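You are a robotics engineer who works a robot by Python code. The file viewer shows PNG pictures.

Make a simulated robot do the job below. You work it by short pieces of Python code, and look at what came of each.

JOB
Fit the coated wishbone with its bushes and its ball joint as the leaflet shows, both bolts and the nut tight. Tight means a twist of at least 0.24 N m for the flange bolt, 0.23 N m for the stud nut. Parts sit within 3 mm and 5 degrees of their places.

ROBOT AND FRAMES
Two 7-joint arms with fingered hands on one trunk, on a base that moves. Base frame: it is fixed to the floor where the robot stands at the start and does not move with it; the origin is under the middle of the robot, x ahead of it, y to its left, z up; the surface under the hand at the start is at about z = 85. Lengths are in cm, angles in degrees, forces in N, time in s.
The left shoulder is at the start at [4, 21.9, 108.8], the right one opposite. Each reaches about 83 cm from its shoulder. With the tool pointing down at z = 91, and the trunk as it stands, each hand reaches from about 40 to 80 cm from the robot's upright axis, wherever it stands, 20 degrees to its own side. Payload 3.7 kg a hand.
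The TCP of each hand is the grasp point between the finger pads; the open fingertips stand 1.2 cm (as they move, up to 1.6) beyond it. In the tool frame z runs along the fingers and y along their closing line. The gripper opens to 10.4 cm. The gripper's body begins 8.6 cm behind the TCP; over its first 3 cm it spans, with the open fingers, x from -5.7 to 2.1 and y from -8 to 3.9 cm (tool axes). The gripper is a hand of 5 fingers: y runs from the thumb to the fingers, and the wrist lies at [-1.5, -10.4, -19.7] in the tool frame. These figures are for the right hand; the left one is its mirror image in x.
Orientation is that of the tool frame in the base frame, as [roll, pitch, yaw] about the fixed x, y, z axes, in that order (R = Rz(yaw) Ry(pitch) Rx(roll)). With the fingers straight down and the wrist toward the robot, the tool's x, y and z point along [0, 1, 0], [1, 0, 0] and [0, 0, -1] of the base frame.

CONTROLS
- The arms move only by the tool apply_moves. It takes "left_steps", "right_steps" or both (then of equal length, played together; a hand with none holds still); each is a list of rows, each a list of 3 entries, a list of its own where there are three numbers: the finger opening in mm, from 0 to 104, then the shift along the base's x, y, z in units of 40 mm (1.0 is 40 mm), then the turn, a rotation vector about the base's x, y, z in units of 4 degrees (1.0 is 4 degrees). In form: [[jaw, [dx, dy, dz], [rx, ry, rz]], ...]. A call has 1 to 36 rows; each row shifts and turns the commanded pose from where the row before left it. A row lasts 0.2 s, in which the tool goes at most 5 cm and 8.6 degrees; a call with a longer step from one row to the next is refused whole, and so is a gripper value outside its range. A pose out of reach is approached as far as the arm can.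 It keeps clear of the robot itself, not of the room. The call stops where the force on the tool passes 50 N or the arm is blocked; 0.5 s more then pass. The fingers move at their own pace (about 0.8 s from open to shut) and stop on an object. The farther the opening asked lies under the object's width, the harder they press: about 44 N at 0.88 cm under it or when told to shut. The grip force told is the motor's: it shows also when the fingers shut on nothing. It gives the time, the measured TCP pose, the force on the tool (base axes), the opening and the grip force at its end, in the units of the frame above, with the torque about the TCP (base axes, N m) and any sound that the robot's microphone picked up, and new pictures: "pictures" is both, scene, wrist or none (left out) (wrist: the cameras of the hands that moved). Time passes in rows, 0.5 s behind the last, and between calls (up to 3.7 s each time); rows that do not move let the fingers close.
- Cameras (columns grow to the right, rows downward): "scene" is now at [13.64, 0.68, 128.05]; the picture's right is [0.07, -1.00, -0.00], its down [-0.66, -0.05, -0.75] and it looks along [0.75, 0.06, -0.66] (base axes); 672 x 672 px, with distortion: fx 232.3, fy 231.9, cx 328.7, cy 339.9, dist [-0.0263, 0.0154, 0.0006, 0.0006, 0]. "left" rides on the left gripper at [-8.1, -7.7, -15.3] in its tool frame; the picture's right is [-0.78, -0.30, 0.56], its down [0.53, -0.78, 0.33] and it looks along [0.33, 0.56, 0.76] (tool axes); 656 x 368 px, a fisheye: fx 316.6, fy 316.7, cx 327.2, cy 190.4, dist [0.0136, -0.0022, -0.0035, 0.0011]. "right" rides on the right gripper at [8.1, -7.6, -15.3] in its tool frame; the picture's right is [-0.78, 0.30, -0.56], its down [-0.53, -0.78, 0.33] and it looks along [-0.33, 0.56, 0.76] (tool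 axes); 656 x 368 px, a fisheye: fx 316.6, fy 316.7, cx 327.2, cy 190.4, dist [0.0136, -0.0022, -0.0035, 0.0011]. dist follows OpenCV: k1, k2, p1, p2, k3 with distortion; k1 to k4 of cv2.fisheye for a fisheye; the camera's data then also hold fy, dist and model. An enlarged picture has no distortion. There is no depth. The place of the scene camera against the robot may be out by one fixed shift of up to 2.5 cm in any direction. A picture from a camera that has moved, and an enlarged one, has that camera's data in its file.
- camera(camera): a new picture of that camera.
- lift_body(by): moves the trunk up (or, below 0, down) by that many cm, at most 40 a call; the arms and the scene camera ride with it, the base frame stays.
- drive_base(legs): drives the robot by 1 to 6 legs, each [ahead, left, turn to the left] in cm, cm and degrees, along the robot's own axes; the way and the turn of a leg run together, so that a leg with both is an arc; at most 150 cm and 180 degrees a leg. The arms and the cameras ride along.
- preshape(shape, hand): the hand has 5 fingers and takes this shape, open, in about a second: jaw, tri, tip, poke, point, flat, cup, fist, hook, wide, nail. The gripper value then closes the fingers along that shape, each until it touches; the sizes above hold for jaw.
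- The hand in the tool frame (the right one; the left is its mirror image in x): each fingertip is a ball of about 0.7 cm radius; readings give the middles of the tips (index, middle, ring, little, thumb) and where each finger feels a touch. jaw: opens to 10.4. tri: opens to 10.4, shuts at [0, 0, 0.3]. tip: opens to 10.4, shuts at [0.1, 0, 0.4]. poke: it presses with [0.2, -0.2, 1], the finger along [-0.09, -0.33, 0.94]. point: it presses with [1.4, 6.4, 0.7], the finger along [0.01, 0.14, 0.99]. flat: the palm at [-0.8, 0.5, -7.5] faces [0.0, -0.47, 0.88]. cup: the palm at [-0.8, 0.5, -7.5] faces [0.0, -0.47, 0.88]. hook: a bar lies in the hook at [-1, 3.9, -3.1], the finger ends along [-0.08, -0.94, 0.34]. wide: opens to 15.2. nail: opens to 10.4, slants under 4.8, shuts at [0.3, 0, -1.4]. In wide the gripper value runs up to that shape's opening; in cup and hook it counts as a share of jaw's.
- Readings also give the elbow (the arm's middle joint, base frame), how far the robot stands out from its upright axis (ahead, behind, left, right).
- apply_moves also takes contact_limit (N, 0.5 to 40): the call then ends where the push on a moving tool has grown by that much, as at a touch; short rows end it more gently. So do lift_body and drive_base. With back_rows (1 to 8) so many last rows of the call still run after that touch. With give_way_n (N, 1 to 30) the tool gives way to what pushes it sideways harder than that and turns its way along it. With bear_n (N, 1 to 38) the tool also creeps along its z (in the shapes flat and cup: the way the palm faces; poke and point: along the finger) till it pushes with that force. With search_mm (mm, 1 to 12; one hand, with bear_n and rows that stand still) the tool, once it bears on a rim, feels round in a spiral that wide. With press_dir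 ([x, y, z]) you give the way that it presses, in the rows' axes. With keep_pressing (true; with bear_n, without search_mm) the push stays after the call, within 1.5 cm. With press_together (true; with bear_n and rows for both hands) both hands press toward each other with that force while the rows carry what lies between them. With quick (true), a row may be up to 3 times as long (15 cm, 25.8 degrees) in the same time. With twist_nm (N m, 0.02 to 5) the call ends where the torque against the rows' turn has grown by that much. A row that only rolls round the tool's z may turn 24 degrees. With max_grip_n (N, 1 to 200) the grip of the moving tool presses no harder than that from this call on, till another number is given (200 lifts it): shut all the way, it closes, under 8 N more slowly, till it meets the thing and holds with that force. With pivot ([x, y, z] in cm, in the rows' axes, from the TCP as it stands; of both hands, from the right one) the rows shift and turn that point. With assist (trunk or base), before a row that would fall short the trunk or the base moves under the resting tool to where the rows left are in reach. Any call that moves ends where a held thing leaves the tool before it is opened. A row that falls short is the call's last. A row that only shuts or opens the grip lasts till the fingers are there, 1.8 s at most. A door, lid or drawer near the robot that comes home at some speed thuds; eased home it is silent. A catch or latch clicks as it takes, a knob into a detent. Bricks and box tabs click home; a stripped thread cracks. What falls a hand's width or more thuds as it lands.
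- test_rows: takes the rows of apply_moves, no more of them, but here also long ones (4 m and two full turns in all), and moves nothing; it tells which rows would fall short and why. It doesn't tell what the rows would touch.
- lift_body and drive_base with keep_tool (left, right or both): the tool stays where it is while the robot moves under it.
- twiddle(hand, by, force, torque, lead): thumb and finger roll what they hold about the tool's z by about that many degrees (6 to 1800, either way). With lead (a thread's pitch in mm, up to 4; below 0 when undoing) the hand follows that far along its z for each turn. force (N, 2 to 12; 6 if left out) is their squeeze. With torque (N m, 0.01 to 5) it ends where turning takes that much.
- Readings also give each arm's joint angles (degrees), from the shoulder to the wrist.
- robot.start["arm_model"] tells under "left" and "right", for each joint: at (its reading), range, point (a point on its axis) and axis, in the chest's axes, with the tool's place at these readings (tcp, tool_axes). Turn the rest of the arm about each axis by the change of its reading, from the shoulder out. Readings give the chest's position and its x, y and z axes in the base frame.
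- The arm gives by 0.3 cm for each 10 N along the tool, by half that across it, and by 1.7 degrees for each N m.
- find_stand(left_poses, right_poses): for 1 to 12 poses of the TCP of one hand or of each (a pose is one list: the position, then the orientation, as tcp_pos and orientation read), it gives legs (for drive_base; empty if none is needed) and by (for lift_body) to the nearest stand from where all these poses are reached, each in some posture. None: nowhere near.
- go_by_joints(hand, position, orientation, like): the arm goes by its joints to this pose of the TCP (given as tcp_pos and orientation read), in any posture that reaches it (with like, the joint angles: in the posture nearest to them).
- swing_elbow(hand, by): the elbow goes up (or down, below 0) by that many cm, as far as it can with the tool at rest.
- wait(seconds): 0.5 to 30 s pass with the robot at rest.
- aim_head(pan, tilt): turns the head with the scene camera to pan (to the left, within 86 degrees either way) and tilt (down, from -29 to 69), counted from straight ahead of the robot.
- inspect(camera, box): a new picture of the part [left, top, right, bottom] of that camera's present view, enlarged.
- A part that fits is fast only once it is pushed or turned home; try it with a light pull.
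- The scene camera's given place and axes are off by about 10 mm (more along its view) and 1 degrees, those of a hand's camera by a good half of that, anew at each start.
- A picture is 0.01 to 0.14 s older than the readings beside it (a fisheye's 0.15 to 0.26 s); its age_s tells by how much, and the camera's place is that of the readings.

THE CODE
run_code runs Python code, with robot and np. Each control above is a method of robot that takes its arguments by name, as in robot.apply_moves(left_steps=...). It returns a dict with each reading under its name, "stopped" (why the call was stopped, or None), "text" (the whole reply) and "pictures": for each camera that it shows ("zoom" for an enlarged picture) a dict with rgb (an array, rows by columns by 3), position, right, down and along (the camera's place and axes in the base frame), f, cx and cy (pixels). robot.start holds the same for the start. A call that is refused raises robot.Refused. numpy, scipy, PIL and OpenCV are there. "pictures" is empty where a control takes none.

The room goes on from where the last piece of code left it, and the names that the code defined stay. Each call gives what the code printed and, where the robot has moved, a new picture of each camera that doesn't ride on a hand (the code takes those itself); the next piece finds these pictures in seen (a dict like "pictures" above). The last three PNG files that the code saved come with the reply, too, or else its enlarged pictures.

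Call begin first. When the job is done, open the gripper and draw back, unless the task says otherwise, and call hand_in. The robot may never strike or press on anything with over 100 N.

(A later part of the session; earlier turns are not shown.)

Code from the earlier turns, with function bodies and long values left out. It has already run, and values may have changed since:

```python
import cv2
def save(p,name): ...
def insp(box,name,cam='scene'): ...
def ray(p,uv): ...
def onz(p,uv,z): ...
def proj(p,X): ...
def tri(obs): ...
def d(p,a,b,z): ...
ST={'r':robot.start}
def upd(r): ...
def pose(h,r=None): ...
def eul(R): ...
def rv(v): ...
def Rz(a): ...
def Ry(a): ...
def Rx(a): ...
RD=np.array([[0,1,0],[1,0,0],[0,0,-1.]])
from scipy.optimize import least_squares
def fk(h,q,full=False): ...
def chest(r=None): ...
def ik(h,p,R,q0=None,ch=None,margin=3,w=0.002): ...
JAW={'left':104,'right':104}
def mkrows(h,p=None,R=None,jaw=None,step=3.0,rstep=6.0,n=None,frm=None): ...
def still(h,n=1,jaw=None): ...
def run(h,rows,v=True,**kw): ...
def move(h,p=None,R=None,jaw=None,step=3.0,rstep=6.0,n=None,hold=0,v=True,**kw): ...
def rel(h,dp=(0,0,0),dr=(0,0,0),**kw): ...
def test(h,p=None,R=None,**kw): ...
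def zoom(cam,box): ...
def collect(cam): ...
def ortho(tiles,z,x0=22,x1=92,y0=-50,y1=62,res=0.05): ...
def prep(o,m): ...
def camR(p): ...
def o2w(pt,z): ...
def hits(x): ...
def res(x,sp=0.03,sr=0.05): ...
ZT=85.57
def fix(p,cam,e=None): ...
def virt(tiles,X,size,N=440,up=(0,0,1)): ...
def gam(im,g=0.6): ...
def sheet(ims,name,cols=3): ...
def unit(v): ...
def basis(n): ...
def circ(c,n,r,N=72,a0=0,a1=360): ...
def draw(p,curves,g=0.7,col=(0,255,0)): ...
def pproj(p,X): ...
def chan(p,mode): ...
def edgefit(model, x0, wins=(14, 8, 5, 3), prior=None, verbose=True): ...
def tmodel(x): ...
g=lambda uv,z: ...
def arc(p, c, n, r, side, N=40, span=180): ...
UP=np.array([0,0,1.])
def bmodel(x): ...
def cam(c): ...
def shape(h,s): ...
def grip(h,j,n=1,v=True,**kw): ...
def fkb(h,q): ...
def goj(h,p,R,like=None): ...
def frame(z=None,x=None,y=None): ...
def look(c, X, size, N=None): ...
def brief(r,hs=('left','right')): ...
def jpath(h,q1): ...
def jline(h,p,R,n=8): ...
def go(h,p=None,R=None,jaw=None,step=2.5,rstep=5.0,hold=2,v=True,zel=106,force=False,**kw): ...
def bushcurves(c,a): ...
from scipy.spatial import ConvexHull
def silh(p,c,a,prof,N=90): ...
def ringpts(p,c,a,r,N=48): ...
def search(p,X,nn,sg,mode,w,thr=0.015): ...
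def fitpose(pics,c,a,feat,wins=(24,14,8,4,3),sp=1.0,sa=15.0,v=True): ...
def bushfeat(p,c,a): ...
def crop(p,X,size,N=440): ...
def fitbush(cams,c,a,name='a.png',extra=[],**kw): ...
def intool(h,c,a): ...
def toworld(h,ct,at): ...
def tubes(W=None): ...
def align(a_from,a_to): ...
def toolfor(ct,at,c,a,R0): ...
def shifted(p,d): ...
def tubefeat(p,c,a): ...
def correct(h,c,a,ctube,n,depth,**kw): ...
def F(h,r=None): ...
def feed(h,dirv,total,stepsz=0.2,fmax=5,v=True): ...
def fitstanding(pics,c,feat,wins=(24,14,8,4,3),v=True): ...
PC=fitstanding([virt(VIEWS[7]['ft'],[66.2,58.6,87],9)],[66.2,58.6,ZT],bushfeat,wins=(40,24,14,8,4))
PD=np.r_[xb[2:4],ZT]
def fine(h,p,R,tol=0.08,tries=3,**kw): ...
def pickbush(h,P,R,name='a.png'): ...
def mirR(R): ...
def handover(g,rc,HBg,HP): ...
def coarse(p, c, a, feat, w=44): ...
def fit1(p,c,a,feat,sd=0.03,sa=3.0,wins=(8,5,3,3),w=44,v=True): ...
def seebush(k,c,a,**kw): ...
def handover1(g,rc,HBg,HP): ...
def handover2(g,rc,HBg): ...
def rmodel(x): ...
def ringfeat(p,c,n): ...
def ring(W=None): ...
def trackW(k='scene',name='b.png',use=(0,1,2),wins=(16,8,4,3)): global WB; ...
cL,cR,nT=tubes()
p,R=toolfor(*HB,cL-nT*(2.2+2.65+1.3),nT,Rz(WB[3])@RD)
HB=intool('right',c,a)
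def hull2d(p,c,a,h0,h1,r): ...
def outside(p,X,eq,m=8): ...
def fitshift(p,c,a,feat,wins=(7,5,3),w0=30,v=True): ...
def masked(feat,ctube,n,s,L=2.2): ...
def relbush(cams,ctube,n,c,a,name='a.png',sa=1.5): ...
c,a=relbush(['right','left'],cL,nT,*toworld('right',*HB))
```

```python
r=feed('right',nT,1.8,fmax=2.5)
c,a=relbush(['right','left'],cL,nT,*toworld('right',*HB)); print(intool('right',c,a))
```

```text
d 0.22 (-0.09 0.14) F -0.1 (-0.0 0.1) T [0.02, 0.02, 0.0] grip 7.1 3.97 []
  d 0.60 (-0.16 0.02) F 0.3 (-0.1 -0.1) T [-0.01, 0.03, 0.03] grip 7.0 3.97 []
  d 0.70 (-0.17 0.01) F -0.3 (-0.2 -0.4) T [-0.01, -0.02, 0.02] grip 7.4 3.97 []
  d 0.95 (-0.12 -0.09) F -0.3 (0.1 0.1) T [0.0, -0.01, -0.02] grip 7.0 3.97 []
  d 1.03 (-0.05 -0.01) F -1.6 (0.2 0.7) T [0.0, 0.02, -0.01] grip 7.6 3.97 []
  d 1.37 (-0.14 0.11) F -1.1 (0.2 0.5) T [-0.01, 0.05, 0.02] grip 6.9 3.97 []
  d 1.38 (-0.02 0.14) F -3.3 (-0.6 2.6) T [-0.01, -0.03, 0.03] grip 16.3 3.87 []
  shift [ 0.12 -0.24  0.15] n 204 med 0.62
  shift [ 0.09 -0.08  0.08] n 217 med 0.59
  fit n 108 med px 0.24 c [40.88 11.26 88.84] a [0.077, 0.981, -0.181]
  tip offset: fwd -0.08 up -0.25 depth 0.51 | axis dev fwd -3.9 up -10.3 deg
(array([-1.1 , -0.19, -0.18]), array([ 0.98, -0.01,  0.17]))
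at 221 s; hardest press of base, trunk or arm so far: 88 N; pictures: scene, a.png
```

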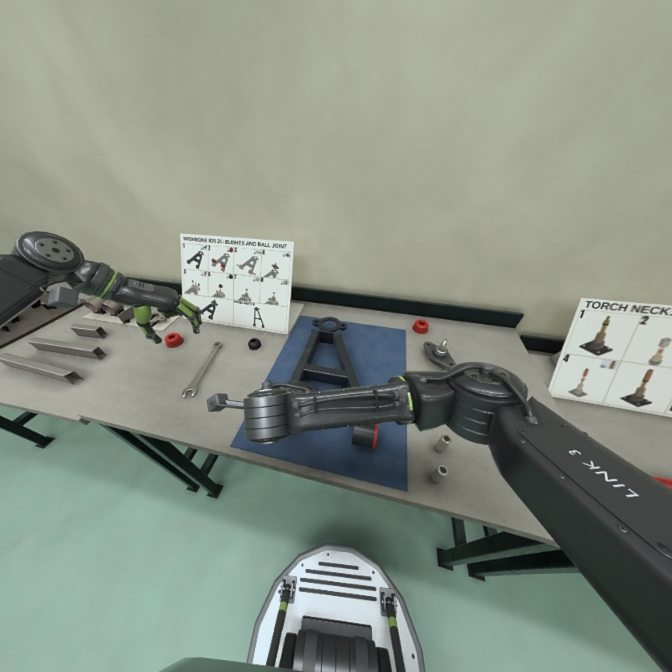

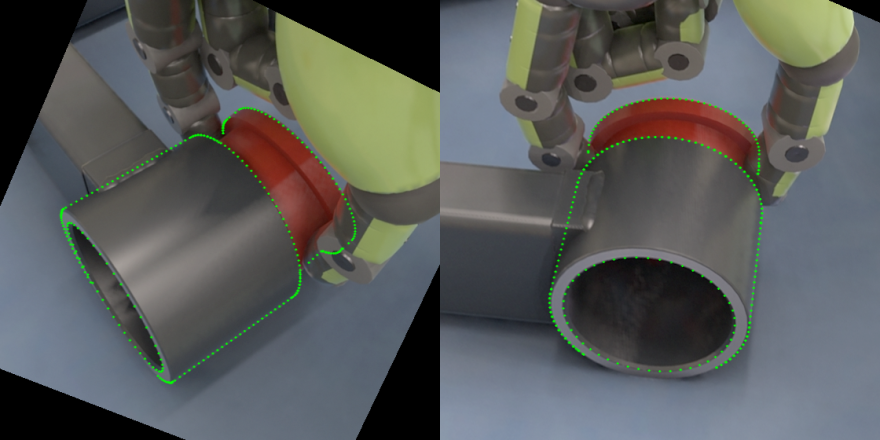

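```python
HB=intool('right',c,a)
rel('right',-nT*1.5+UP*0.2,step=0.4,v=False,hold=2)
c,a=relbush(['right','left'],cL,nT,*toworld('right',*HB),sa=5); HB=intool('right',c,a); print(HB)
correct('right',c,a,cL,nT,-0.9)
c,a=relbush(['right','left'],cL,nT,*toworld('right',*HB),sa=3,name='b.png'); print(intool('right',c,a))
```

```text
shift [ 0.23 -0.26  0.19] n 150 med 0.75
  shift [ 0.09 -0.08  0.08] n 218 med 0.50
  fit n 153 med px 0.74 c [40.57 10.06 88.82] a [0.124, 0.988, -0.089]
  tip offset: fwd -0.09 up -0.02 depth -0.69 | axis dev fwd -1.3 up -5.1 deg
(array([-0.9 , -0.19, -0.05]), array([1.  , 0.03, 0.08]))
R p [40.78, 10.74, 88.57] o [179.8, -4.7, 83.4] F [-0.02, 0.02, -0.17] T [0.02, 0.01, 0.03] open 3.87 grip 7.8 q [69, 1, -95, 101, 31, -96, 107] elb 110
   right_touch : [[0.07, 2.16, 0.38], None, None, None, [-0.09, -2.35, 0.28]]
  shift [ 0.   -0.12  0.02] n 157 med 0.75
  shift [ 0.08 -0.08  0.07] n 217 med 0.65
  fit n 188 med px 0.73 c [40.53  9.93 88.7 ] a [0.143, 0.99, -0.009]
  tip offset: fwd -0.06 up 0.07 depth -0.81 | axis dev fwd -0.2 up -0.5 deg
(array([-0.82, -0.16, -0.2 ]), array([1.  , 0.03, 0.09]))
at 224 s; hardest press of base, trunk or arm so far: 88 N; pictures: scene, a.png, b.png
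```

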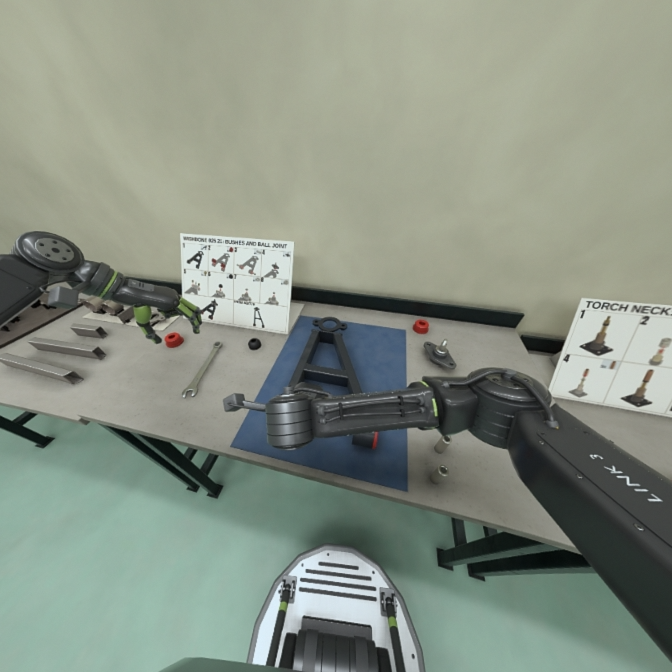

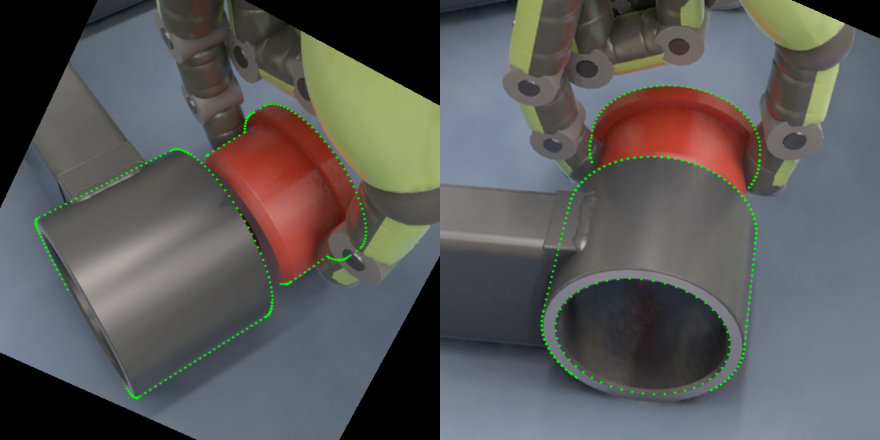

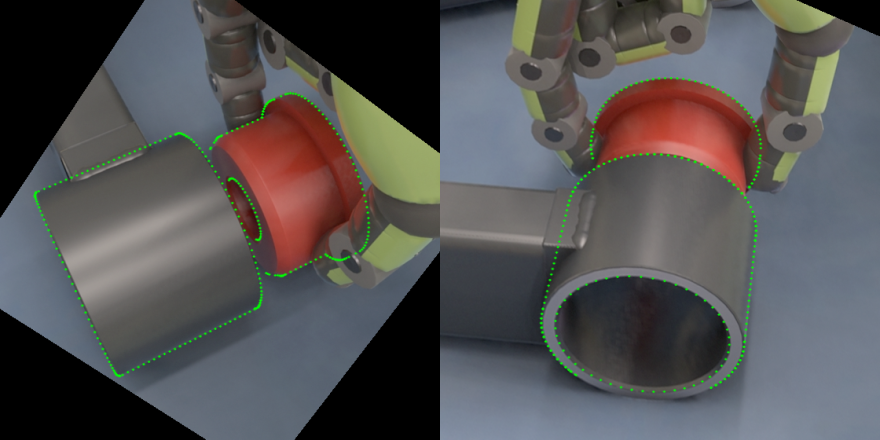

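```python
HB=intool('right',c,a)
rel('right',UP*0.3+np.cross(nT,UP)*0.05,hold=2)
r=feed('right',nT,2.0,fmax=2.5)
c,a=relbush(['right','left'],cL,nT,*toworld('right',*HB),sa=4); print(intool('right',c,a))
```

```text
R p [40.91, 10.71, 88.91] o [179.8, -4.7, 83.4] F [-0.31, 0.11, -0.22] T [0.0, 0.01, -0.01] open 3.89 grip 7.3 q [69, 1, -94, 101, 32, -96, 107] elb 110
   right_touch : [[-0.03, 2.1, 0.46], None, None, None, [-0.16, -2.41, 0.28]]
  d 0.13 (0.09 0.01) F -0.3 (-0.2 -0.5) T [0.02, -0.01, -0.02] grip 6.6 3.92 []
  d 0.40 (0.06 -0.03) F -0.1 (0.1 -0.2) T [-0.02, 0.0, -0.02] grip 7.1 3.92 []
  d 0.67 (-0.06 0.03) F -0.2 (-0.2 -0.8) T [0.01, -0.03, -0.02] grip 7.4 3.92 []
  d 0.70 (-0.06 0.04) F -0.2 (0.2 -0.5) T [0.07, 0.0, 0.03] grip 7.1 3.94 []
  d 1.01 (0.07 0.24) F -0.7 (0.1 -0.9) T [0.01, 0.0, -0.04] grip 7.5 3.87 []
  d 1.06 (0.04 0.02) F -1.4 (-0.1 -0.7) T [0.01, 0.03, -0.02] grip 6.9 3.91 []
  d 1.37 (0.09 0.04) F -3.9 (-1.1 -0.9) T [0.0, 0.02, -0.05] grip 16.1 3.74 []
  shift [-0.01 -0.25  0.06] n 148 med 0.98
  shift [ 0.09 -0.08  0.07] n 218 med 0.48
  fit n 137 med px 0.50 c [40.82 10.82 88.87] a [0.133, 0.991, 0.011]
  tip offset: fwd 0.07 up 0.29 depth 0.11 | axis dev fwd -0.9 up 0.6 deg
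(array([-1.27, -0.23, -0.02]), array([1.  , 0.01, 0.07]))
at 231 s; hardest press of base, trunk or arm so far: 88 N; pictures: scene, a.png
```

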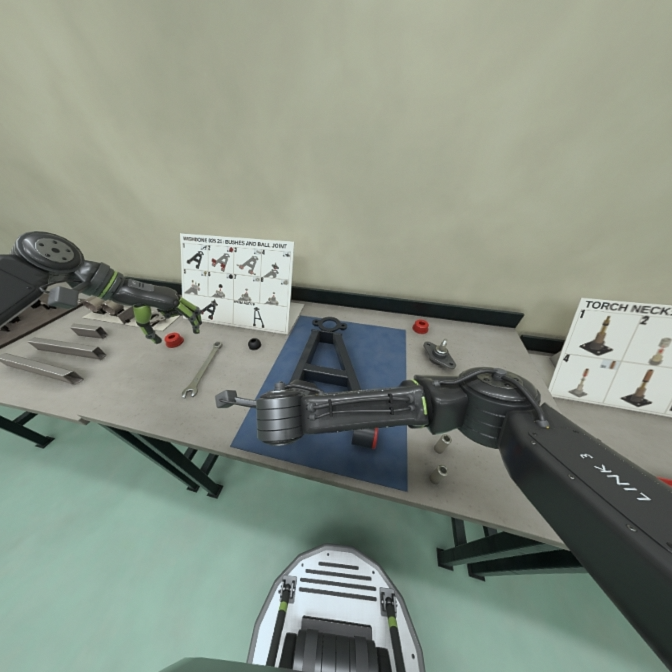

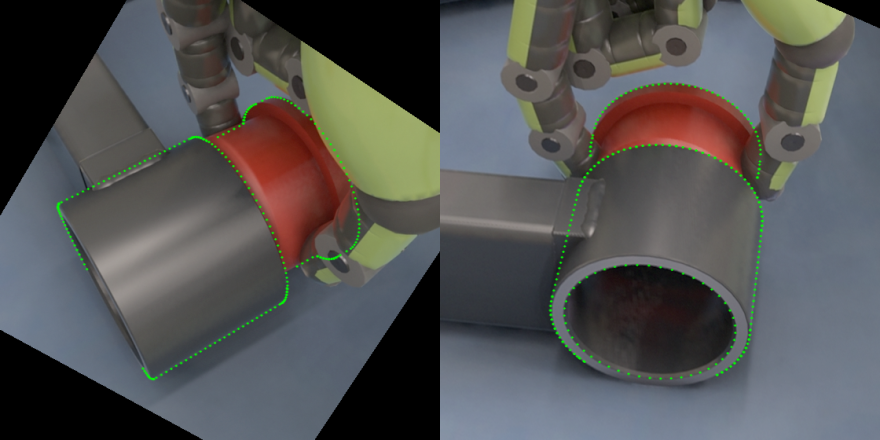

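```python
def feed(h,dirv,total,stepsz=0.2,fmax=5,v=True,k=0.0):
    dirv=unit(dirv); p0=pose(h)[0]; u1,u2=basis(dirv); lat=np.zeros(3)
    for i in range(int(round(total/stepsz))):
        r=run(h,[[float(JAW[h]),((dirv*stepsz+lat)/4).tolist(),[0,0,0]]]+still(h,4),v=False)
        f=F(h); d=pose(h)[0]-p0; fl=f-dirv*(f@dirv); m=np.linalg.norm(fl)
        lat=fl/m*min(0.12,k*m) if m>0.55 else np.zeros(3)
        if v: print('  d %.2f (%.2f %.2f) F %.1f (%.1f %.1f)'%(d@dirv,d@u1,d@u2,f@dirv,f@u1,f@u2),'grip',r[h+'_grip_force'],r[h+'_opening'],r.get('heard',''))
        if np.linalg.norm(f)>fmax or r.get('stopped'): break
    return r
uF=np.cross(nT,UP)
rel('right',-nT*0.7-UP*0.2-uF*0.08,hold=3)
c,a=relbush(['right','left'],cL,nT,*toworld('right',*HB),sa=4,name='b.png'); HB=intool('right',c,a); print(HB)
```

```text
R p [41.11, 11.36, 88.69] o [179.8, -4.6, 83.2] F [0.07, 0.06, -0.65] T [0.02, -0.02, -0.01] open 3.73 grip 7.0 q [69, 0, -94, 99, 31, -96, 107] elb 110
   right_touch : [[-0.06, 2.19, 0.4], None, None, None, [0.03, -2.41, 0.38]]
  shift [ 0.11 -0.25  0.11] n 146 med 0.72
  shift [ 0.08 -0.08  0.07] n 214 med 0.49
  fit n 129 med px 0.51 c [40.85 10.44 88.65] a [0.141, 0.989, 0.05]
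  tip offset: fwd 0.18 up 0.18 depth -0.26 | axis dev fwd -0.4 up 2.9 deg
(array([-0.94, -0.15, -0.04]), array([1.  , 0.02, 0.03]))
at 233 s; hardest press of base, trunk or arm so far: 88 N; pictures: scene, b.png
```

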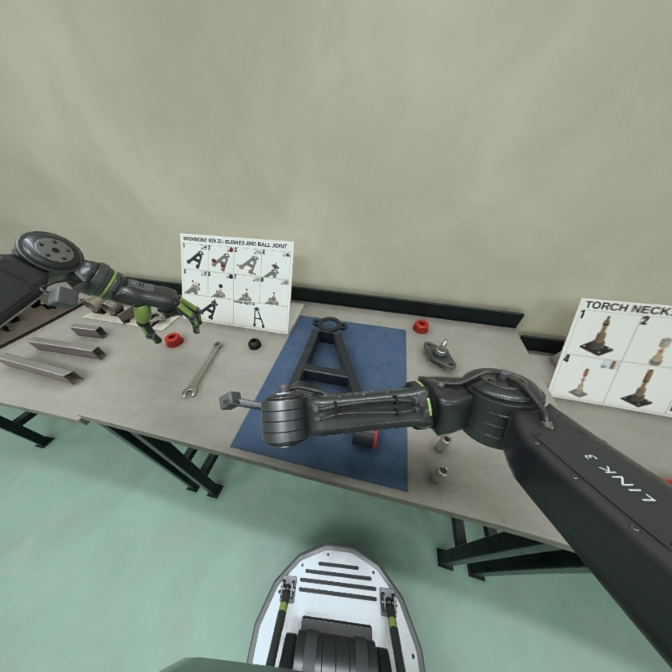

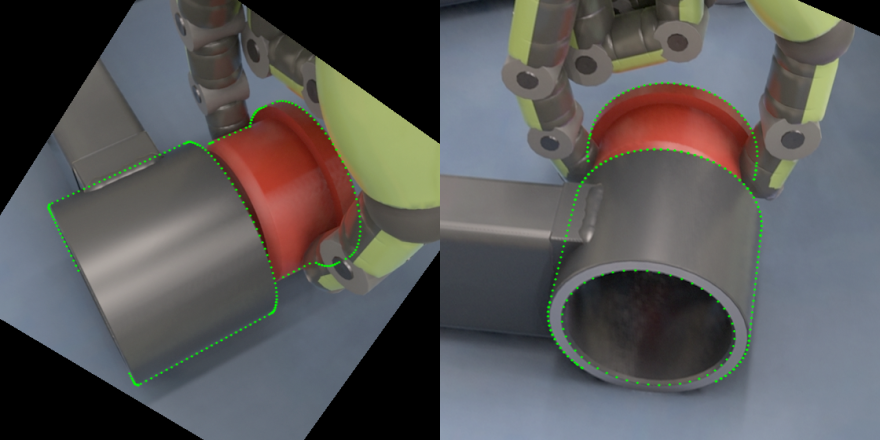

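```python
rel('right',-UP*0.08-uF*0.18,hold=3)
r=feed('right',nT,1.6,fmax=3.2,k=0.1)
c,a=relbush(['right','left'],cL,nT,*toworld('right',*HB),sa=4); print(intool('right',c,a))
```

```text
R p [40.92, 11.43, 88.59] o [179.8, -4.5, 83.5] F [-0.03, -0.03, -0.28] T [-0.03, 0.0, -0.03] open 3.77 grip 7.3 q [68, 0, -94, 100, 31, -96, 107] elb 109
   right_touch : [[-0.05, 2.11, 0.43], None, None, None, [0.04, -2.42, 0.26]]
  d -0.02 (-0.09 0.05) F 0.2 (0.2 -0.3) grip 6.8 3.77 
  d 0.23 (-0.08 -0.09) F -0.1 (-0.3 -0.4) grip 7.5 3.77 
  d 0.62 (-0.06 0.02) F -0.2 (-0.1 -0.7) grip 7.1 3.8 
  d 0.84 (-0.09 0.01) F -0.8 (0.7 0.5) grip 7.1 3.78 
  d 1.08 (0.02 -0.02) F 0.1 (0.3 -0.4) grip 6.7 3.78 
  d 1.17 (-0.01 0.00) F -0.8 (0.1 -0.2) grip 6.9 3.78 
  d 1.29 (-0.12 0.03) F -2.7 (0.6 0.1) grip 16.5 3.74 
  d 1.39 (0.03 0.01) F -6.3 (-1.1 -0.5) grip 15.6 3.73 
  shift [ 0.17 -0.23  0.15] n 200 med 0.85
  shift [ 0.08 -0.08  0.07] n 218 med 0.72
  fit n 91 med px 0.28 c [40.87 11.75 88.59] a [0.14, 0.99, 0.024]
  tip offset: fwd -0.00 up 0.04 depth 1.04 | axis dev fwd -0.4 up 1.4 deg
(array([-1.07, -0.16, -0.07]), array([1.  , 0.02, 0.05]))
at 243 s; hardest press of base, trunk or arm so far: 88 N; pictures: scene, a.png
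```

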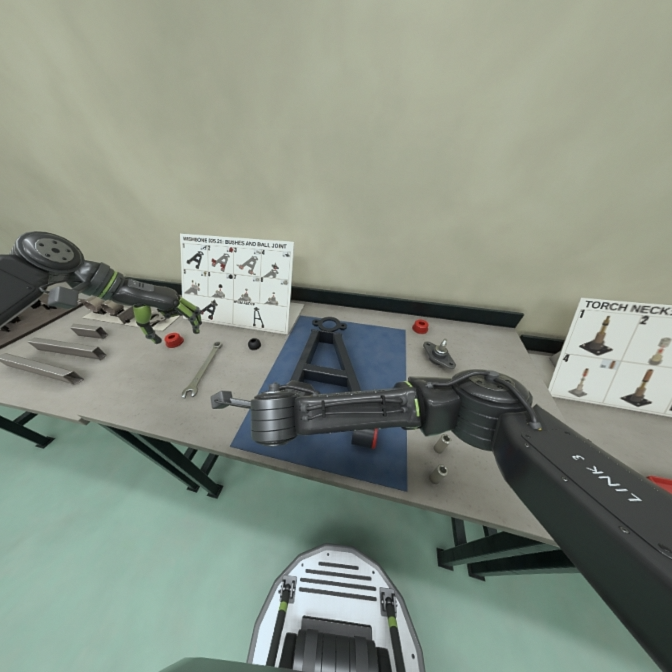

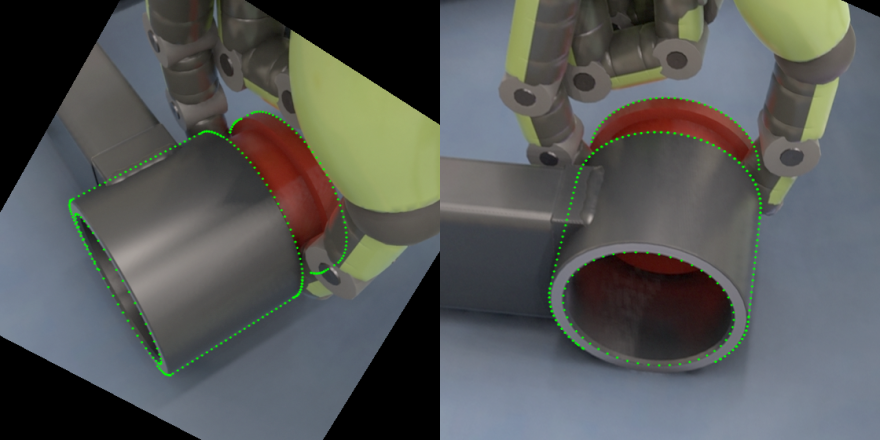

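```python
def pushhome(h,dirv,ctube,dy=0.0):
    rel(h,-dirv*0.3,v=False,hold=1)
    grip(h,48,v=False); grip(h,66,v=False)
    rel(h,-dirv*2.4+uF*dy,step=0.8,v=False,contact_limit=3)
    grip(h,20,v=False)
    heard=[]
    for i in range(14):
        r=run(h,[[float(JAW[h]),(dirv*0.22/4).tolist(),[0,0,0]]]+still(h,3),v=False)
        f=F(h); print('  F %.1f'%(f@dirv),r.get('heard',''),end=';')
        if r.get('heard'): heard.append(r['heard'])
        if heard or np.linalg.norm(f)>8 or r.get('stopped'): break
    print(); return heard
print(pushhome('right',nT,cL,-0.15))
c,a=relbush(['right','left'],cL,nT,cL-nT*2.68,nT)
```

```text
F 0.1 ;  F -0.4 ;  F -0.4 ;  F -0.3 ;  F -0.5 ;  F 0.1 ;  F -0.2 ;  F -1.7 ;  F -4.9 snap;
['snap']
  shift [ 0.25 -0.26  0.19] n 147 med 0.61
  shift [ 0.08 -0.1   0.09] n 216 med 0.45
  fit n 66 med px 0.26 c [41.02 12.82 88.59] a [0.141, 0.99, 0.016]
  tip offset: fwd -0.01 up 0.02 depth 2.12 | axis dev fwd -0.4 up 0.9 deg
at 257 s; hardest press of base, trunk or arm so far: 88 N; pictures: scene, a.png
```

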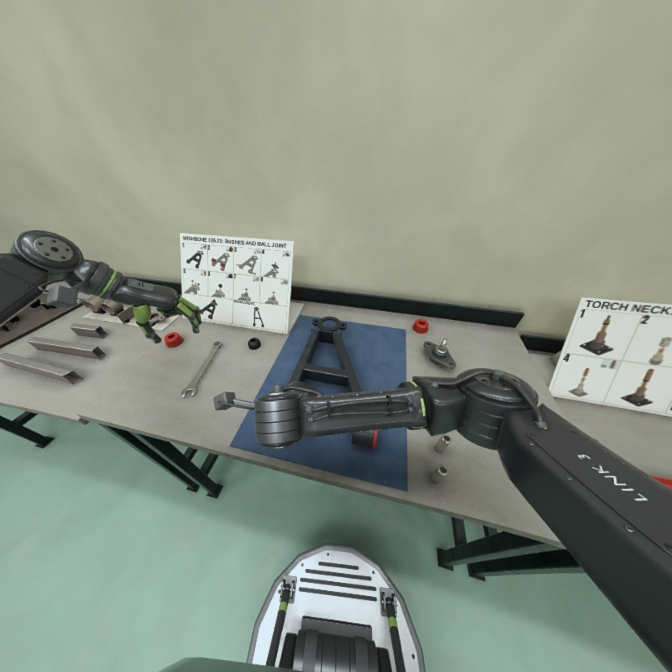

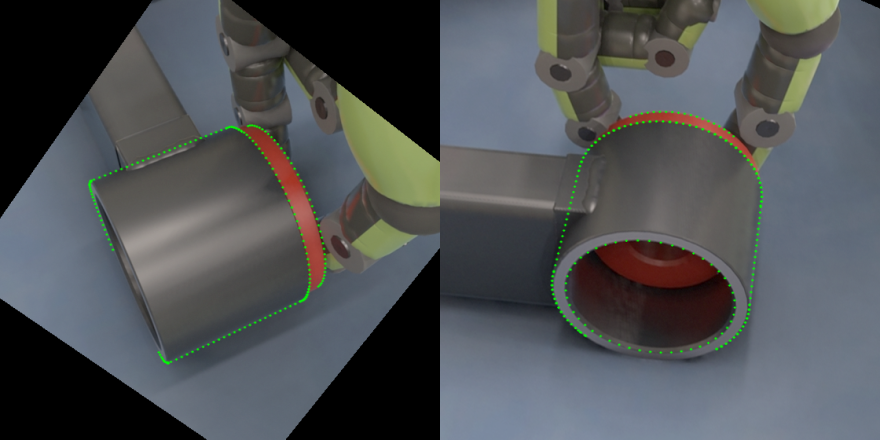

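```python
rel('right',-nT*1.2,step=0.6,v=False); rel('right',[0,0,10],v=False)
go('right',[46,-18,110],Rx(15)@RD,jaw=72)
r=upd(robot.aim_head(pan=4.2,tilt=69)); S=fix(r['pictures']['scene'],'scene')
edge=np.array([[29+0.1477*y,y,ZT] for y in np.linspace(-40,50,46)])
save(draw(S,[edge,edge-[10,0,0]]),'a.png'); print(S['position'])
```

```text
R p [46.03, -18.35, 109.68] o [-179.6, -15.1, 90.0] F [-0.23, -0.27, 0.1] T [-0.02, -0.02, -0.02] open 7.07 grip 0.1 q [87, 62, -70, 123, 72, -76, 67] elb 120
[  9.27   1.5  133.18]
at 265 s; hardest press of base, trunk or arm so far: 88 N; pictures: scene, a.png
```

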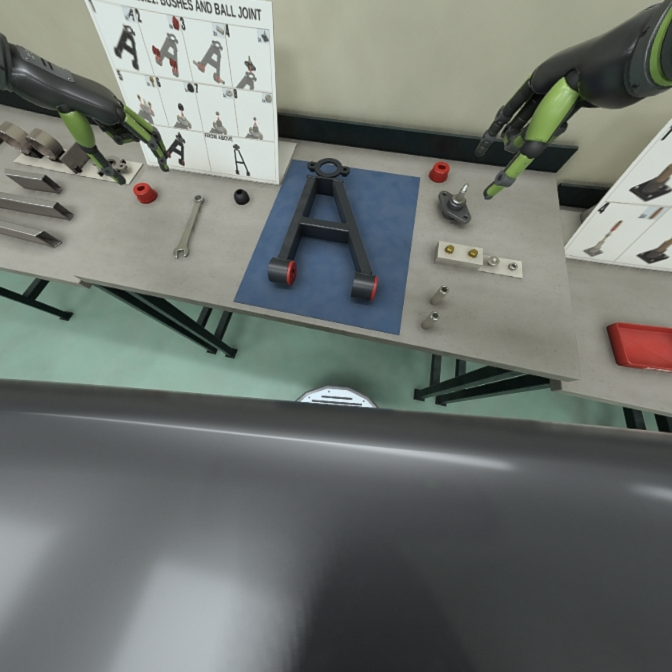

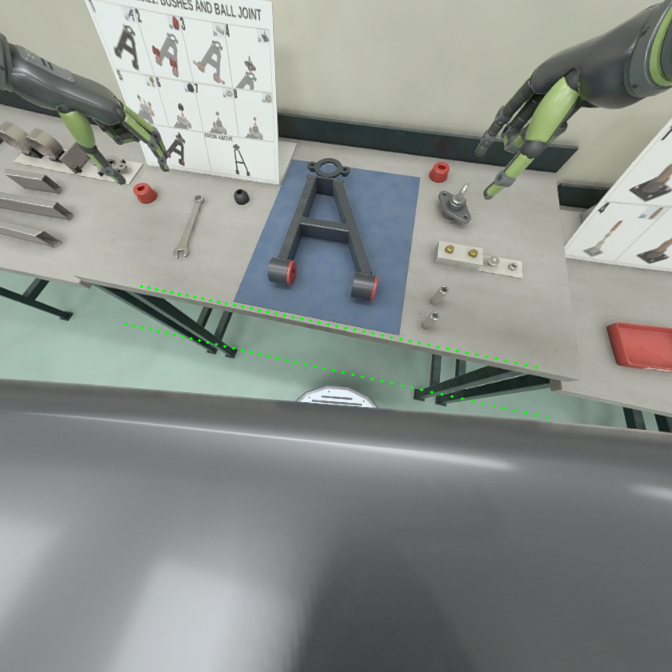

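```python
r=upd(robot.aim_head(pan=4.2,tilt=41)); S=fix(r['pictures']['scene'],'scene')
print('base front',onz(S,(330,546),25),'feet',onz(S,[(440,566),(215,497),(180,475)],0),'bottom ray at z=85',onz(S,(340,670),85))
go('left',[46,38,108],Rz(-15)@RD,v=False)
r=upd(robot.drive_base(legs=[[9,0,0]],contact_limit=10)); brief(r); print(r['robot x, y, heading'])
trackW()
```

```text
base front [24.72  3.4  25.  ] feet [[ 24.65 -43.46   0.  ]
 [ 40.68  63.65   0.  ]
 [ 48.88  87.22   0.  ]] bottom ray at z=85 [ 7.71  0.37 85.  ]
L p [55.16, 38.05, 107.99] o [-180.0, 0.0, 74.8] F [-0.7, 0.1, -0.2] T [0.0, 0.02, 0.0] open 6.63 grip 0.0 q [73, 82, -58, 109, 86, -69, 12] elb 120
R p [55.27, -18.4, 109.6] o [-179.6, -15.0, 90.0] F [-0.1, 0.6, -0.5] T [-0.01, 0.0, 0.01] open 7.07 grip 0.1 q [87, 62, -70, 123, 72, -76, 67] elb 120
[9.41, 0.16, -0.0]
  wishbone [41.45 15.54 88.61 -8.5 ] change [ 0.04  0.02 -0.03] med 0.77
at 272 s; hardest press of base, trunk or arm so far: 88 N; pictures: scene, b.png
```

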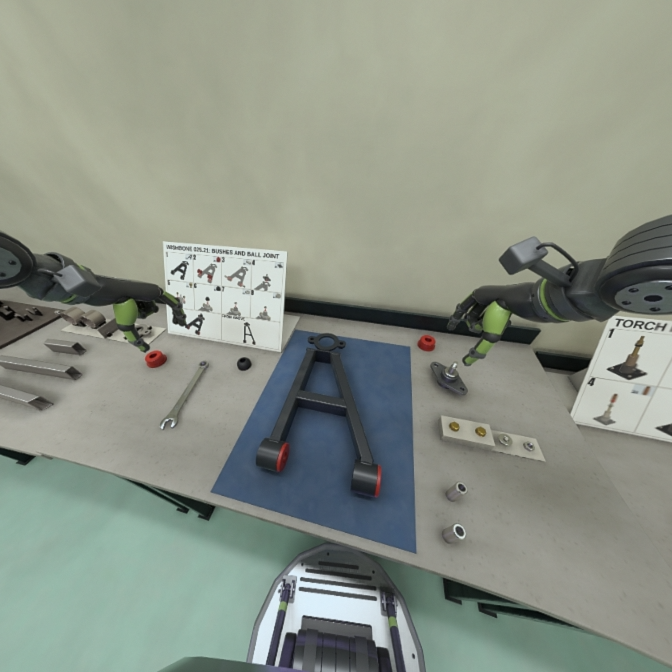

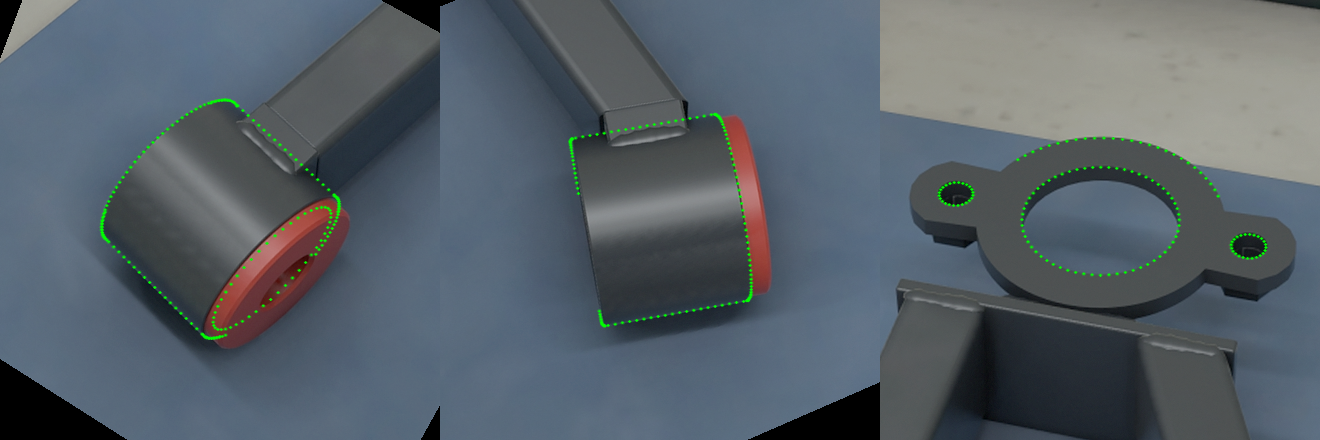

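```python
S=cam('scene')
z=look('scene',PD+[0,0,2],30,S); save(draw(z,[np.array([[xx,yy,ZT] for xx in (84,86,88) for yy in np.arange(-36,-12,1.0)])]),'a.png')
z=look('scene',PC+[0,0,2],30,S); save(draw(z,[np.array([[xx,yy,ZT] for xx in (72,74,76) for yy in np.arange(48,72,1.0)])]),'b.png')
for yaw in (0,15,30): print('C',yaw,[np.round(t,0) for t in ik('left',PC+[0,0,2.1],Rz(yaw)@RD)[:3]])
for yaw in (-20,-40,-60): print('D',yaw,[np.round(t,0) for t in ik('right',PD+[0,0,2.1],Rz(yaw)@RD)[:3]])
for yaw in (-20,-45): print('put',yaw,[np.round(t,0) for t in ik('left',[56,-10,88],Rz(yaw)@RD)[:3]])
```

```text
C 0 [array([ 59.,  58., -56.,  40.,  91., -48., -28.]), np.float64(0.0), np.float64(0.0)]
C 15 [array([ 60.,  61., -64.,  51.,  78., -43.,   3.]), np.float64(0.0), np.float64(0.0)]
C 30 [array([ 61.,  61., -66.,  56.,  62., -47.,  31.]), np.float64(0.0), np.float64(0.0)]
D -20 [array([ 75.,  23., -86.,  48.,  50., -56.,  57.]), np.float64(0.0), np.float64(0.0)]
D -40 [array([ 77.,  16., -88.,  40.,  47., -66.,  76.]), np.float64(0.0), np.float64(0.0)]
D -60 [array([ 78.,  -1., -89.,  10.,  50., -68.,  82.]), np.float64(0.0), np.float64(0.0)]
put -20 [array([ 61.,   6., -81.,  93.,  29., -79.,  64.]), np.float64(0.0), np.float64(0.0)]
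put -45 [array([ 62.,  11., -79.,  92.,  42., -64.,  35.]), np.float64(0.0), np.float64(0.0)]
at 272 s; hardest press of base, trunk or arm so far: 88 N; pictures: a.png, b.png
```

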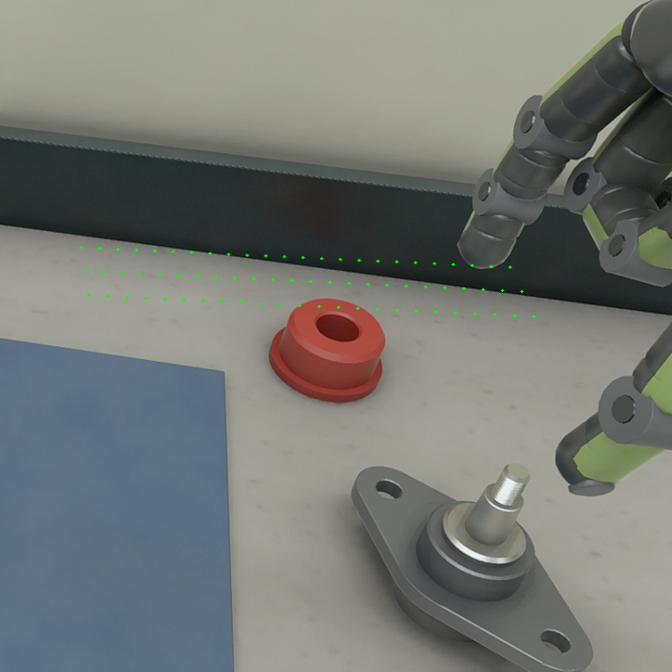

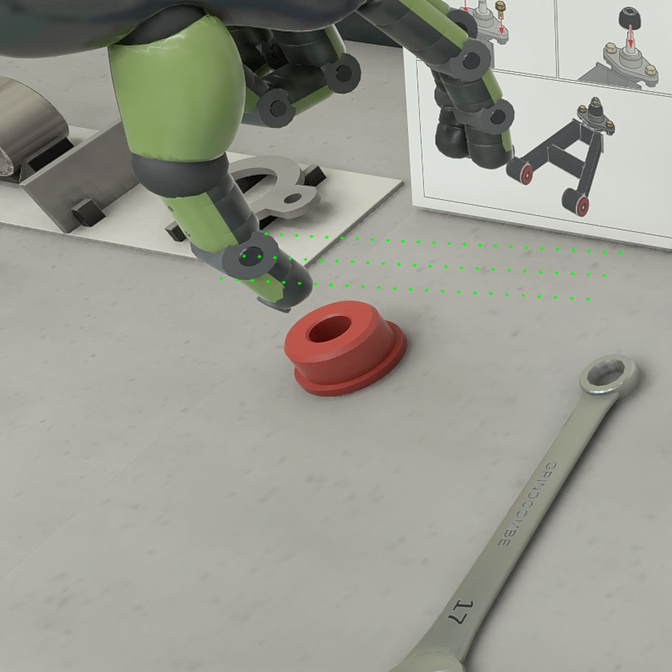

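```python
go('right',[58,-36,112],Rz(-10)@RD,v=False)
def pickbush(h,P,R,name='a.png'):
    if ST['r'][h+'_shape']!='tri': shape(h,'tri')
    go(h,P+[0,0,13],R,jaw=70,v=False)
    r=move(h,P+[0,0,5.5],R,step=1.5,hold=2,v=False,contact_limit=5); assert not r.get('stopped')
    P,a,im=seebush(h,P,UP,sa=0.1); o=ST.get('o'); v=unit(P-cam(h)['position'])
    print('  bush at',P)
    fine(h,P+[0,0,4.5],R,tol=0.12,tries=1)
    r=move(h,P+[0,0,2.15],R,step=0.8,hold=2,contact_limit=5)
    assert not r.get('stopped')
    grip(h,30,max_grip_n=15,v=False)
    r=rel(h,[0,0,9],step=1.5,hold=2)
    c,a,im2=seebush(h,*toworld(h,np.array([0,-0.08,2.1]),np.array([0,0,-1.])))
    sheet([im,im2],name,2)
    print('in tool',intool(h,c,a)); return intool(h,c,a)
HB=pickbush('left',PC,Rz(15)@RD)
```

```text
fit1 n 220 med 0.48 moved [0.08 0.14 0.15] tilt 0.0
  bush at [66.37 58.88 85.72]
L p [66.4, 59.02, 87.88] o [180.0, -0.1, 105.4] F [0.13, 0.11, 0.34] T [-0.01, 0.02, -0.02] open 6.98 grip 0.1 q [59, 61, -62, 50, 77, -44, 2] elb 113
STOPPED: stopped in row 3 (left hand): the held thing left the tool; the commanded pose is now the measured one
L p [66.45, 58.93, 90.05] o [179.9, -0.1, 105.1] F [-0.8, 0.0, -0.5] T [-0.01, -0.01, 0.04] open 2.43 grip 15.4 q [61, 62, -61, 52, 76, -47, 3] elb 113
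  fit1 n 84 med 1.17 moved [-0.6  -0.46 -0.41] tilt 1.7
in tool (array([-0.29, -0.78,  2.51]), array([-0.  ,  0.03, -1.  ]))
at 288 s; hardest press of base, trunk or arm so far: 88 N; pictures: scene, a.png
```

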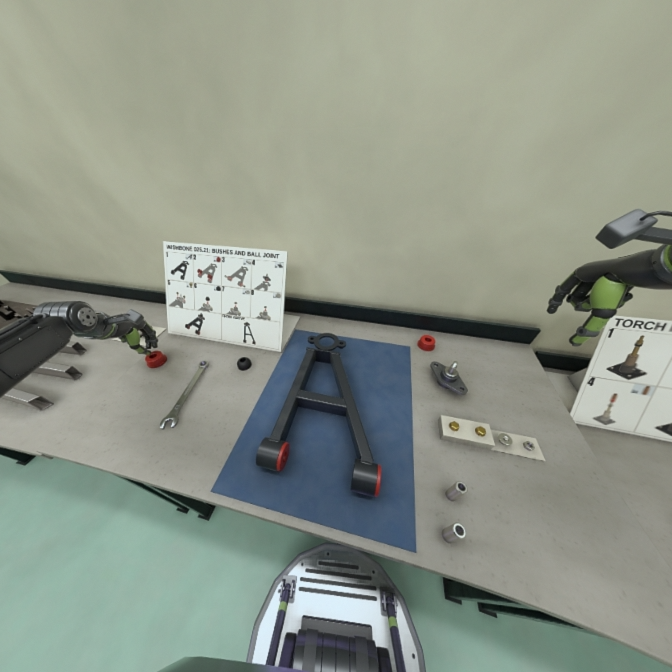

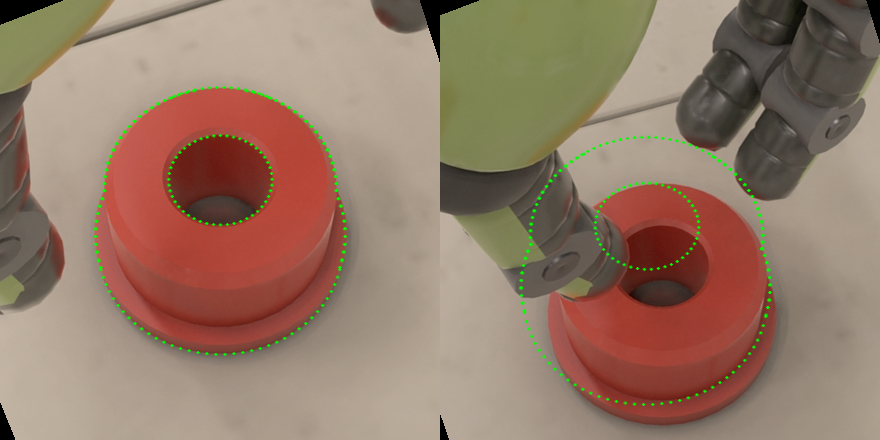

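```python
def pickbush(h,P,R,name='a.png',zg=1.9,far=True,zb=None):
    zb=ZT if zb is None else zb
    if ST['r'][h+'_shape']!='tri': shape(h,'tri')
    if far: go(h,P+[0,0,13],R,jaw=70,v=False)
    else: grip(h,70,v=False)
    r=move(h,P+[0,0,5.5],R,step=1.5,hold=2,v=False,contact_limit=5); assert not r.get('stopped')
    P,a,im=seebush(h,P,UP,sa=0.1); v=unit(P-cam(h)['position']); P=P+v*(zb-P[2])/v[2]
    print('  bush at',P)
    fine(h,P+[0,0,4.5],R,tol=0.12,tries=1)
    r=move(h,P+[0,0,zg],R,step=0.8,hold=2,contact_limit=5)
    assert not r.get('stopped')
    r=grip(h,30,max_grip_n=15,v=False); print(r.get(h+'_touch'),r[h+'_opening'])
    r=rel(h,[0,0,9],step=1.5,hold=2)
    c,a,im2=seebush(h,*toworld(h,np.array([0,-0.08,zg]),np.array([0,0,-1.])),sd=0.1)
    sheet([im,im2],name,2)
    print('in tool',intool(h,c,a)); return intool(h,c,a)
HB=pickbush('left',PC,Rz(15)@RD,far=False)
```

```text
fit1 n 225 med 0.27 moved [-0.2  -0.03  0.06] tilt 0.1
  bush at [66.1  58.74 85.57]
L p [65.99, 58.81, 87.46] o [-180.0, 0.0, 105.2] F [-0.2, -0.09, -0.08] T [0.0, 0.03, 0.03] open 6.98 grip 0.0 q [58, 61, -60, 50, 77, -44, 2] elb 112
[[-0.85, 2.09, 0.47], [0.69, 1.94, 0.41], None, None, [-0.14, -2.32, 0.31]] 3.81
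L p [66.13, 58.84, 96.66] o [-180.0, 0.0, 105.2] F [-0.34, -0.08, -0.23] T [0.02, 0.02, 0.02] open 3.76 grip 15.9 q [66, 65, -58, 57, 73, -56, 5] elb 115
   left_touch : [[-0.88, 2.08, 0.46], [0.71, 2.05, 0.43], None, None, [-0.26, -2.29, 0.34]]
  fit1 n 190 med 0.45 moved [-0.09 -0.11  0.11] tilt 0.5
in tool (array([-0.08, -0.2 ,  1.79]), array([-0.01,  0.  , -1.  ]))
at 296 s; hardest press of base, trunk or arm so far: 88 N; pictures: scene, a.png
```

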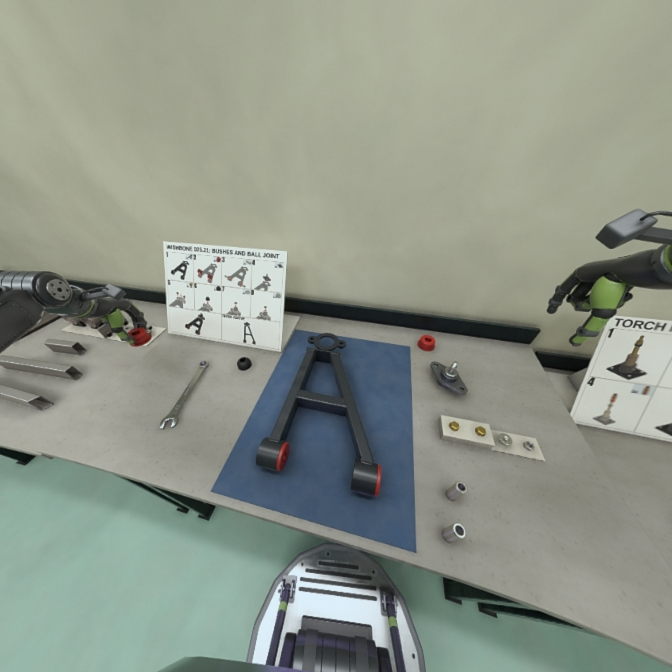

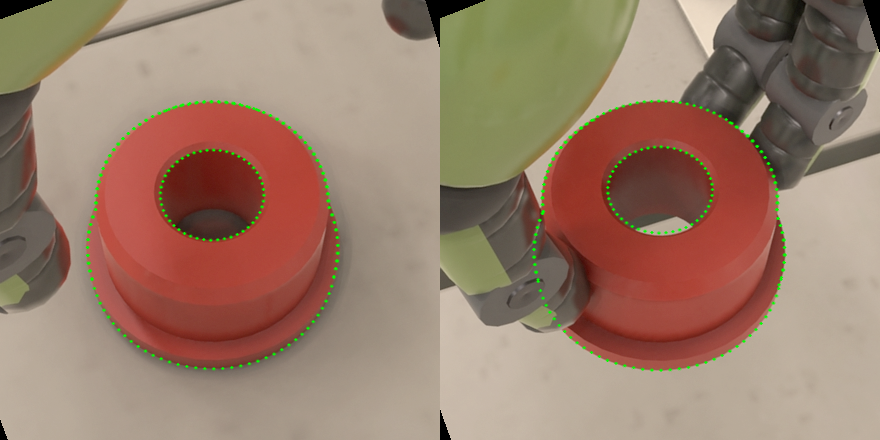

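```python
go('left',[60,35,103],Rz(-10)@RD,v=False)
PC2=np.array([58,-9,ZT+0.25])
go('left',PC2+[0,0,14],Rz(-25)@RD,v=False)
move('left',PC2+[0,0,3.0],Rz(-25)@RD,step=1.5,hold=1,v=False,contact_limit=4)
r=move('left',PC2+[0,0,1.2],Rz(-25)@RD,step=0.15,hold=1,contact_limit=2)
grip('left',48,v=False); grip('left',68,v=False)
rel('left',[0,0,12],v=False)
go('left',[55,30,110],Rz(-15)@RD,v=False)
go('right',[68,-26,108],Rz(-30)@RD,v=False)
HB=pickbush('right',PD,Rz(-35)@RD)
```

```text
STOPPED: stopped in row 9 (left hand): the force on the tool changed by as much as was asked; the commanded pose now lies on the row's line, as far along as the tool got
L p [57.88, -9.01, 87.66] o [179.9, 0.3, 64.9] F [-0.4, 1.0, 0.5] T [0.0, -0.01, 0.01] open 3.63 grip 15.2 q [64, 10, -83, 92, 34, -72, 58] elb 107
   left_touch : [[-0.75, 2.09, 0.41], [0.71, 2.0, 0.41], None, None, [-0.14, -2.32, 0.27]]
  off by 0.54
  fit1 n 218 med 0.48 moved [0.19 0.13 0.05] tilt 0.0
  bush at [ 79.54 -24.11  85.57]
R p [79.68, -24.16, 87.4] o [179.8, -0.2, 54.7] F [0.16, 0.31, -0.07] T [0.0, 0.03, -0.01] open 7.05 grip 0.0 q [73, 17, -79, 42, 39, -65, 70] elb 112
[[0.65, 1.88, 0.32], [-0.89, 2.05, 0.34], None, None, [-0.06, -2.3, 0.28]] 3.78
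R p [79.45, -24.09, 96.32] o [179.8, -0.2, 54.7] F [-0.08, -0.12, -0.41] T [0.01, 0.0, 0.01] open 3.7 grip 10.7 q [81, 21, -78, 51, 44, -75, 68] elb 116
   right_touch : [[0.67, 1.89, 0.39], [-0.81, 2.11, 0.36], None, None, [0.02, -2.34, 0.28]]
  fit1 n 186 med 0.79 moved [ 0.04  0.22 -0.04] tilt 1.6
in tool (array([ 0.2 , -0.17,  1.94]), array([-0.03, -0.  , -1.  ]))
at 340 s; hardest press of base, trunk or arm so far: 88 N; pictures: scene, a.png
```

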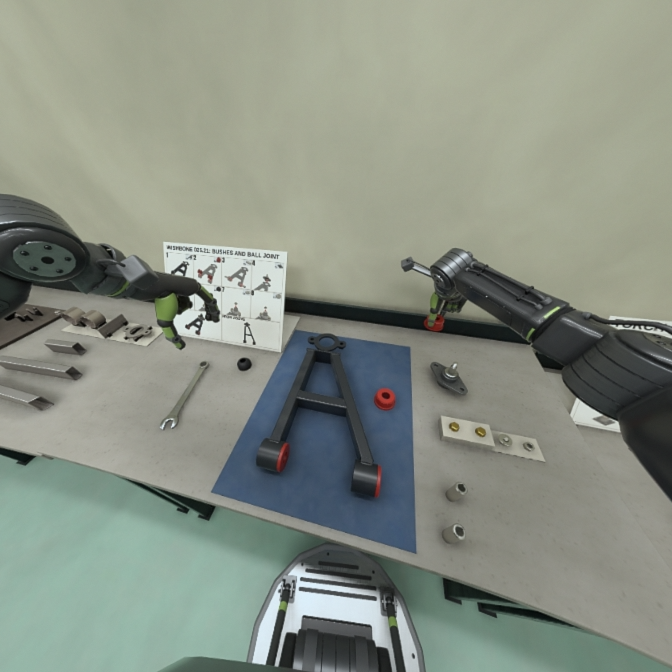

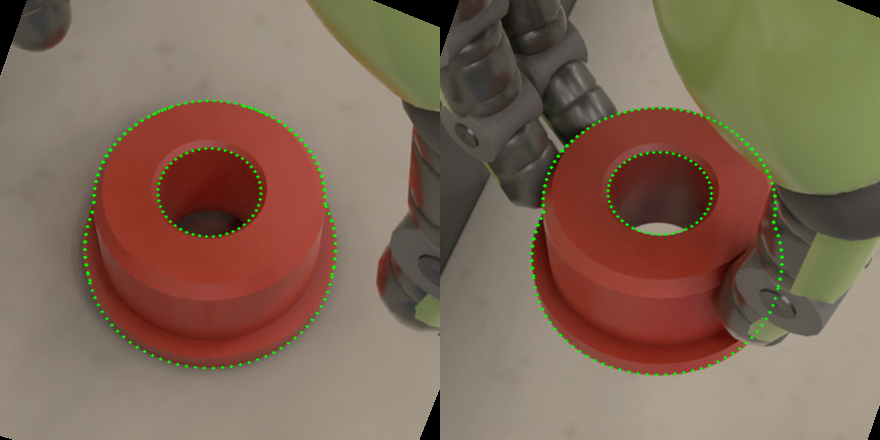

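```python
rel('right',[-2,0,9],v=False)
go('right',[58,-26,110],Rz(20)@RD,v=False)
r=upd(robot.drive_base(legs=[[-12,0,0]])); print(r['robot x, y, heading'],r['stopped'])
HBg=(np.array([0.1,-0.15,1.92]),unit([-0.015,0,-1]))
handover1('right','left',HBg,np.array([45,-3,112.]))
HB=handover2('right','left',HBg)
```

```text
[-2.94, -0.03, 0.1] None
  fit1 n 141 med 0.49 moved [ 0.34  0.57 -0.07] tilt 1.4
  seen in receiver (array([1.2 , 0.39, 2.64]), array([-1.  , -0.  , -0.02]))
  receiver 4.22 [[0.0, 2.48, 0.47], None, None, None, [-0.08, -2.44, 0.35]] [[0.02, 2.74, 0.42], [0.87, -0.45, -5.33], [2.5, -0.62, -6.0], [3.57, -0.73, -6.59], [-0.12, -2.8, 0.3]]
STOPPED: stopped in row 1 (left hand): the held thing left the tool; the commanded pose is now the measured one
R p [44.93, -3.06, 112.02] o [140.9, -9.9, 168.2] F [-0.64, 0.37, -0.8] T [0.01, 0.01, -0.01] open 6.49 grip 0.1 q [62, 43, -51, 100, 119, -48, -34] elb 110
   heard : thud
  fit1 n 71 med 1.03 moved [-0.61  0.24  0.04] tilt 4.4
  held (array([ 0.78, -0.71,  0.18]), array([-1.  ,  0.07, -0.01]))
L p [45.25, -1.45, 111.12] o [-179.2, 49.5, 91.4] F [-0.19, 0.1, -0.16] T [-0.01, 0.01, 0.01] open 3.07 grip 0.2 q [66, 37, -56, 120, 53, -64, 94] elb 111
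at 371 s; hardest press of base, trunk or arm so far: 88 N; pictures: scene, b.png
```

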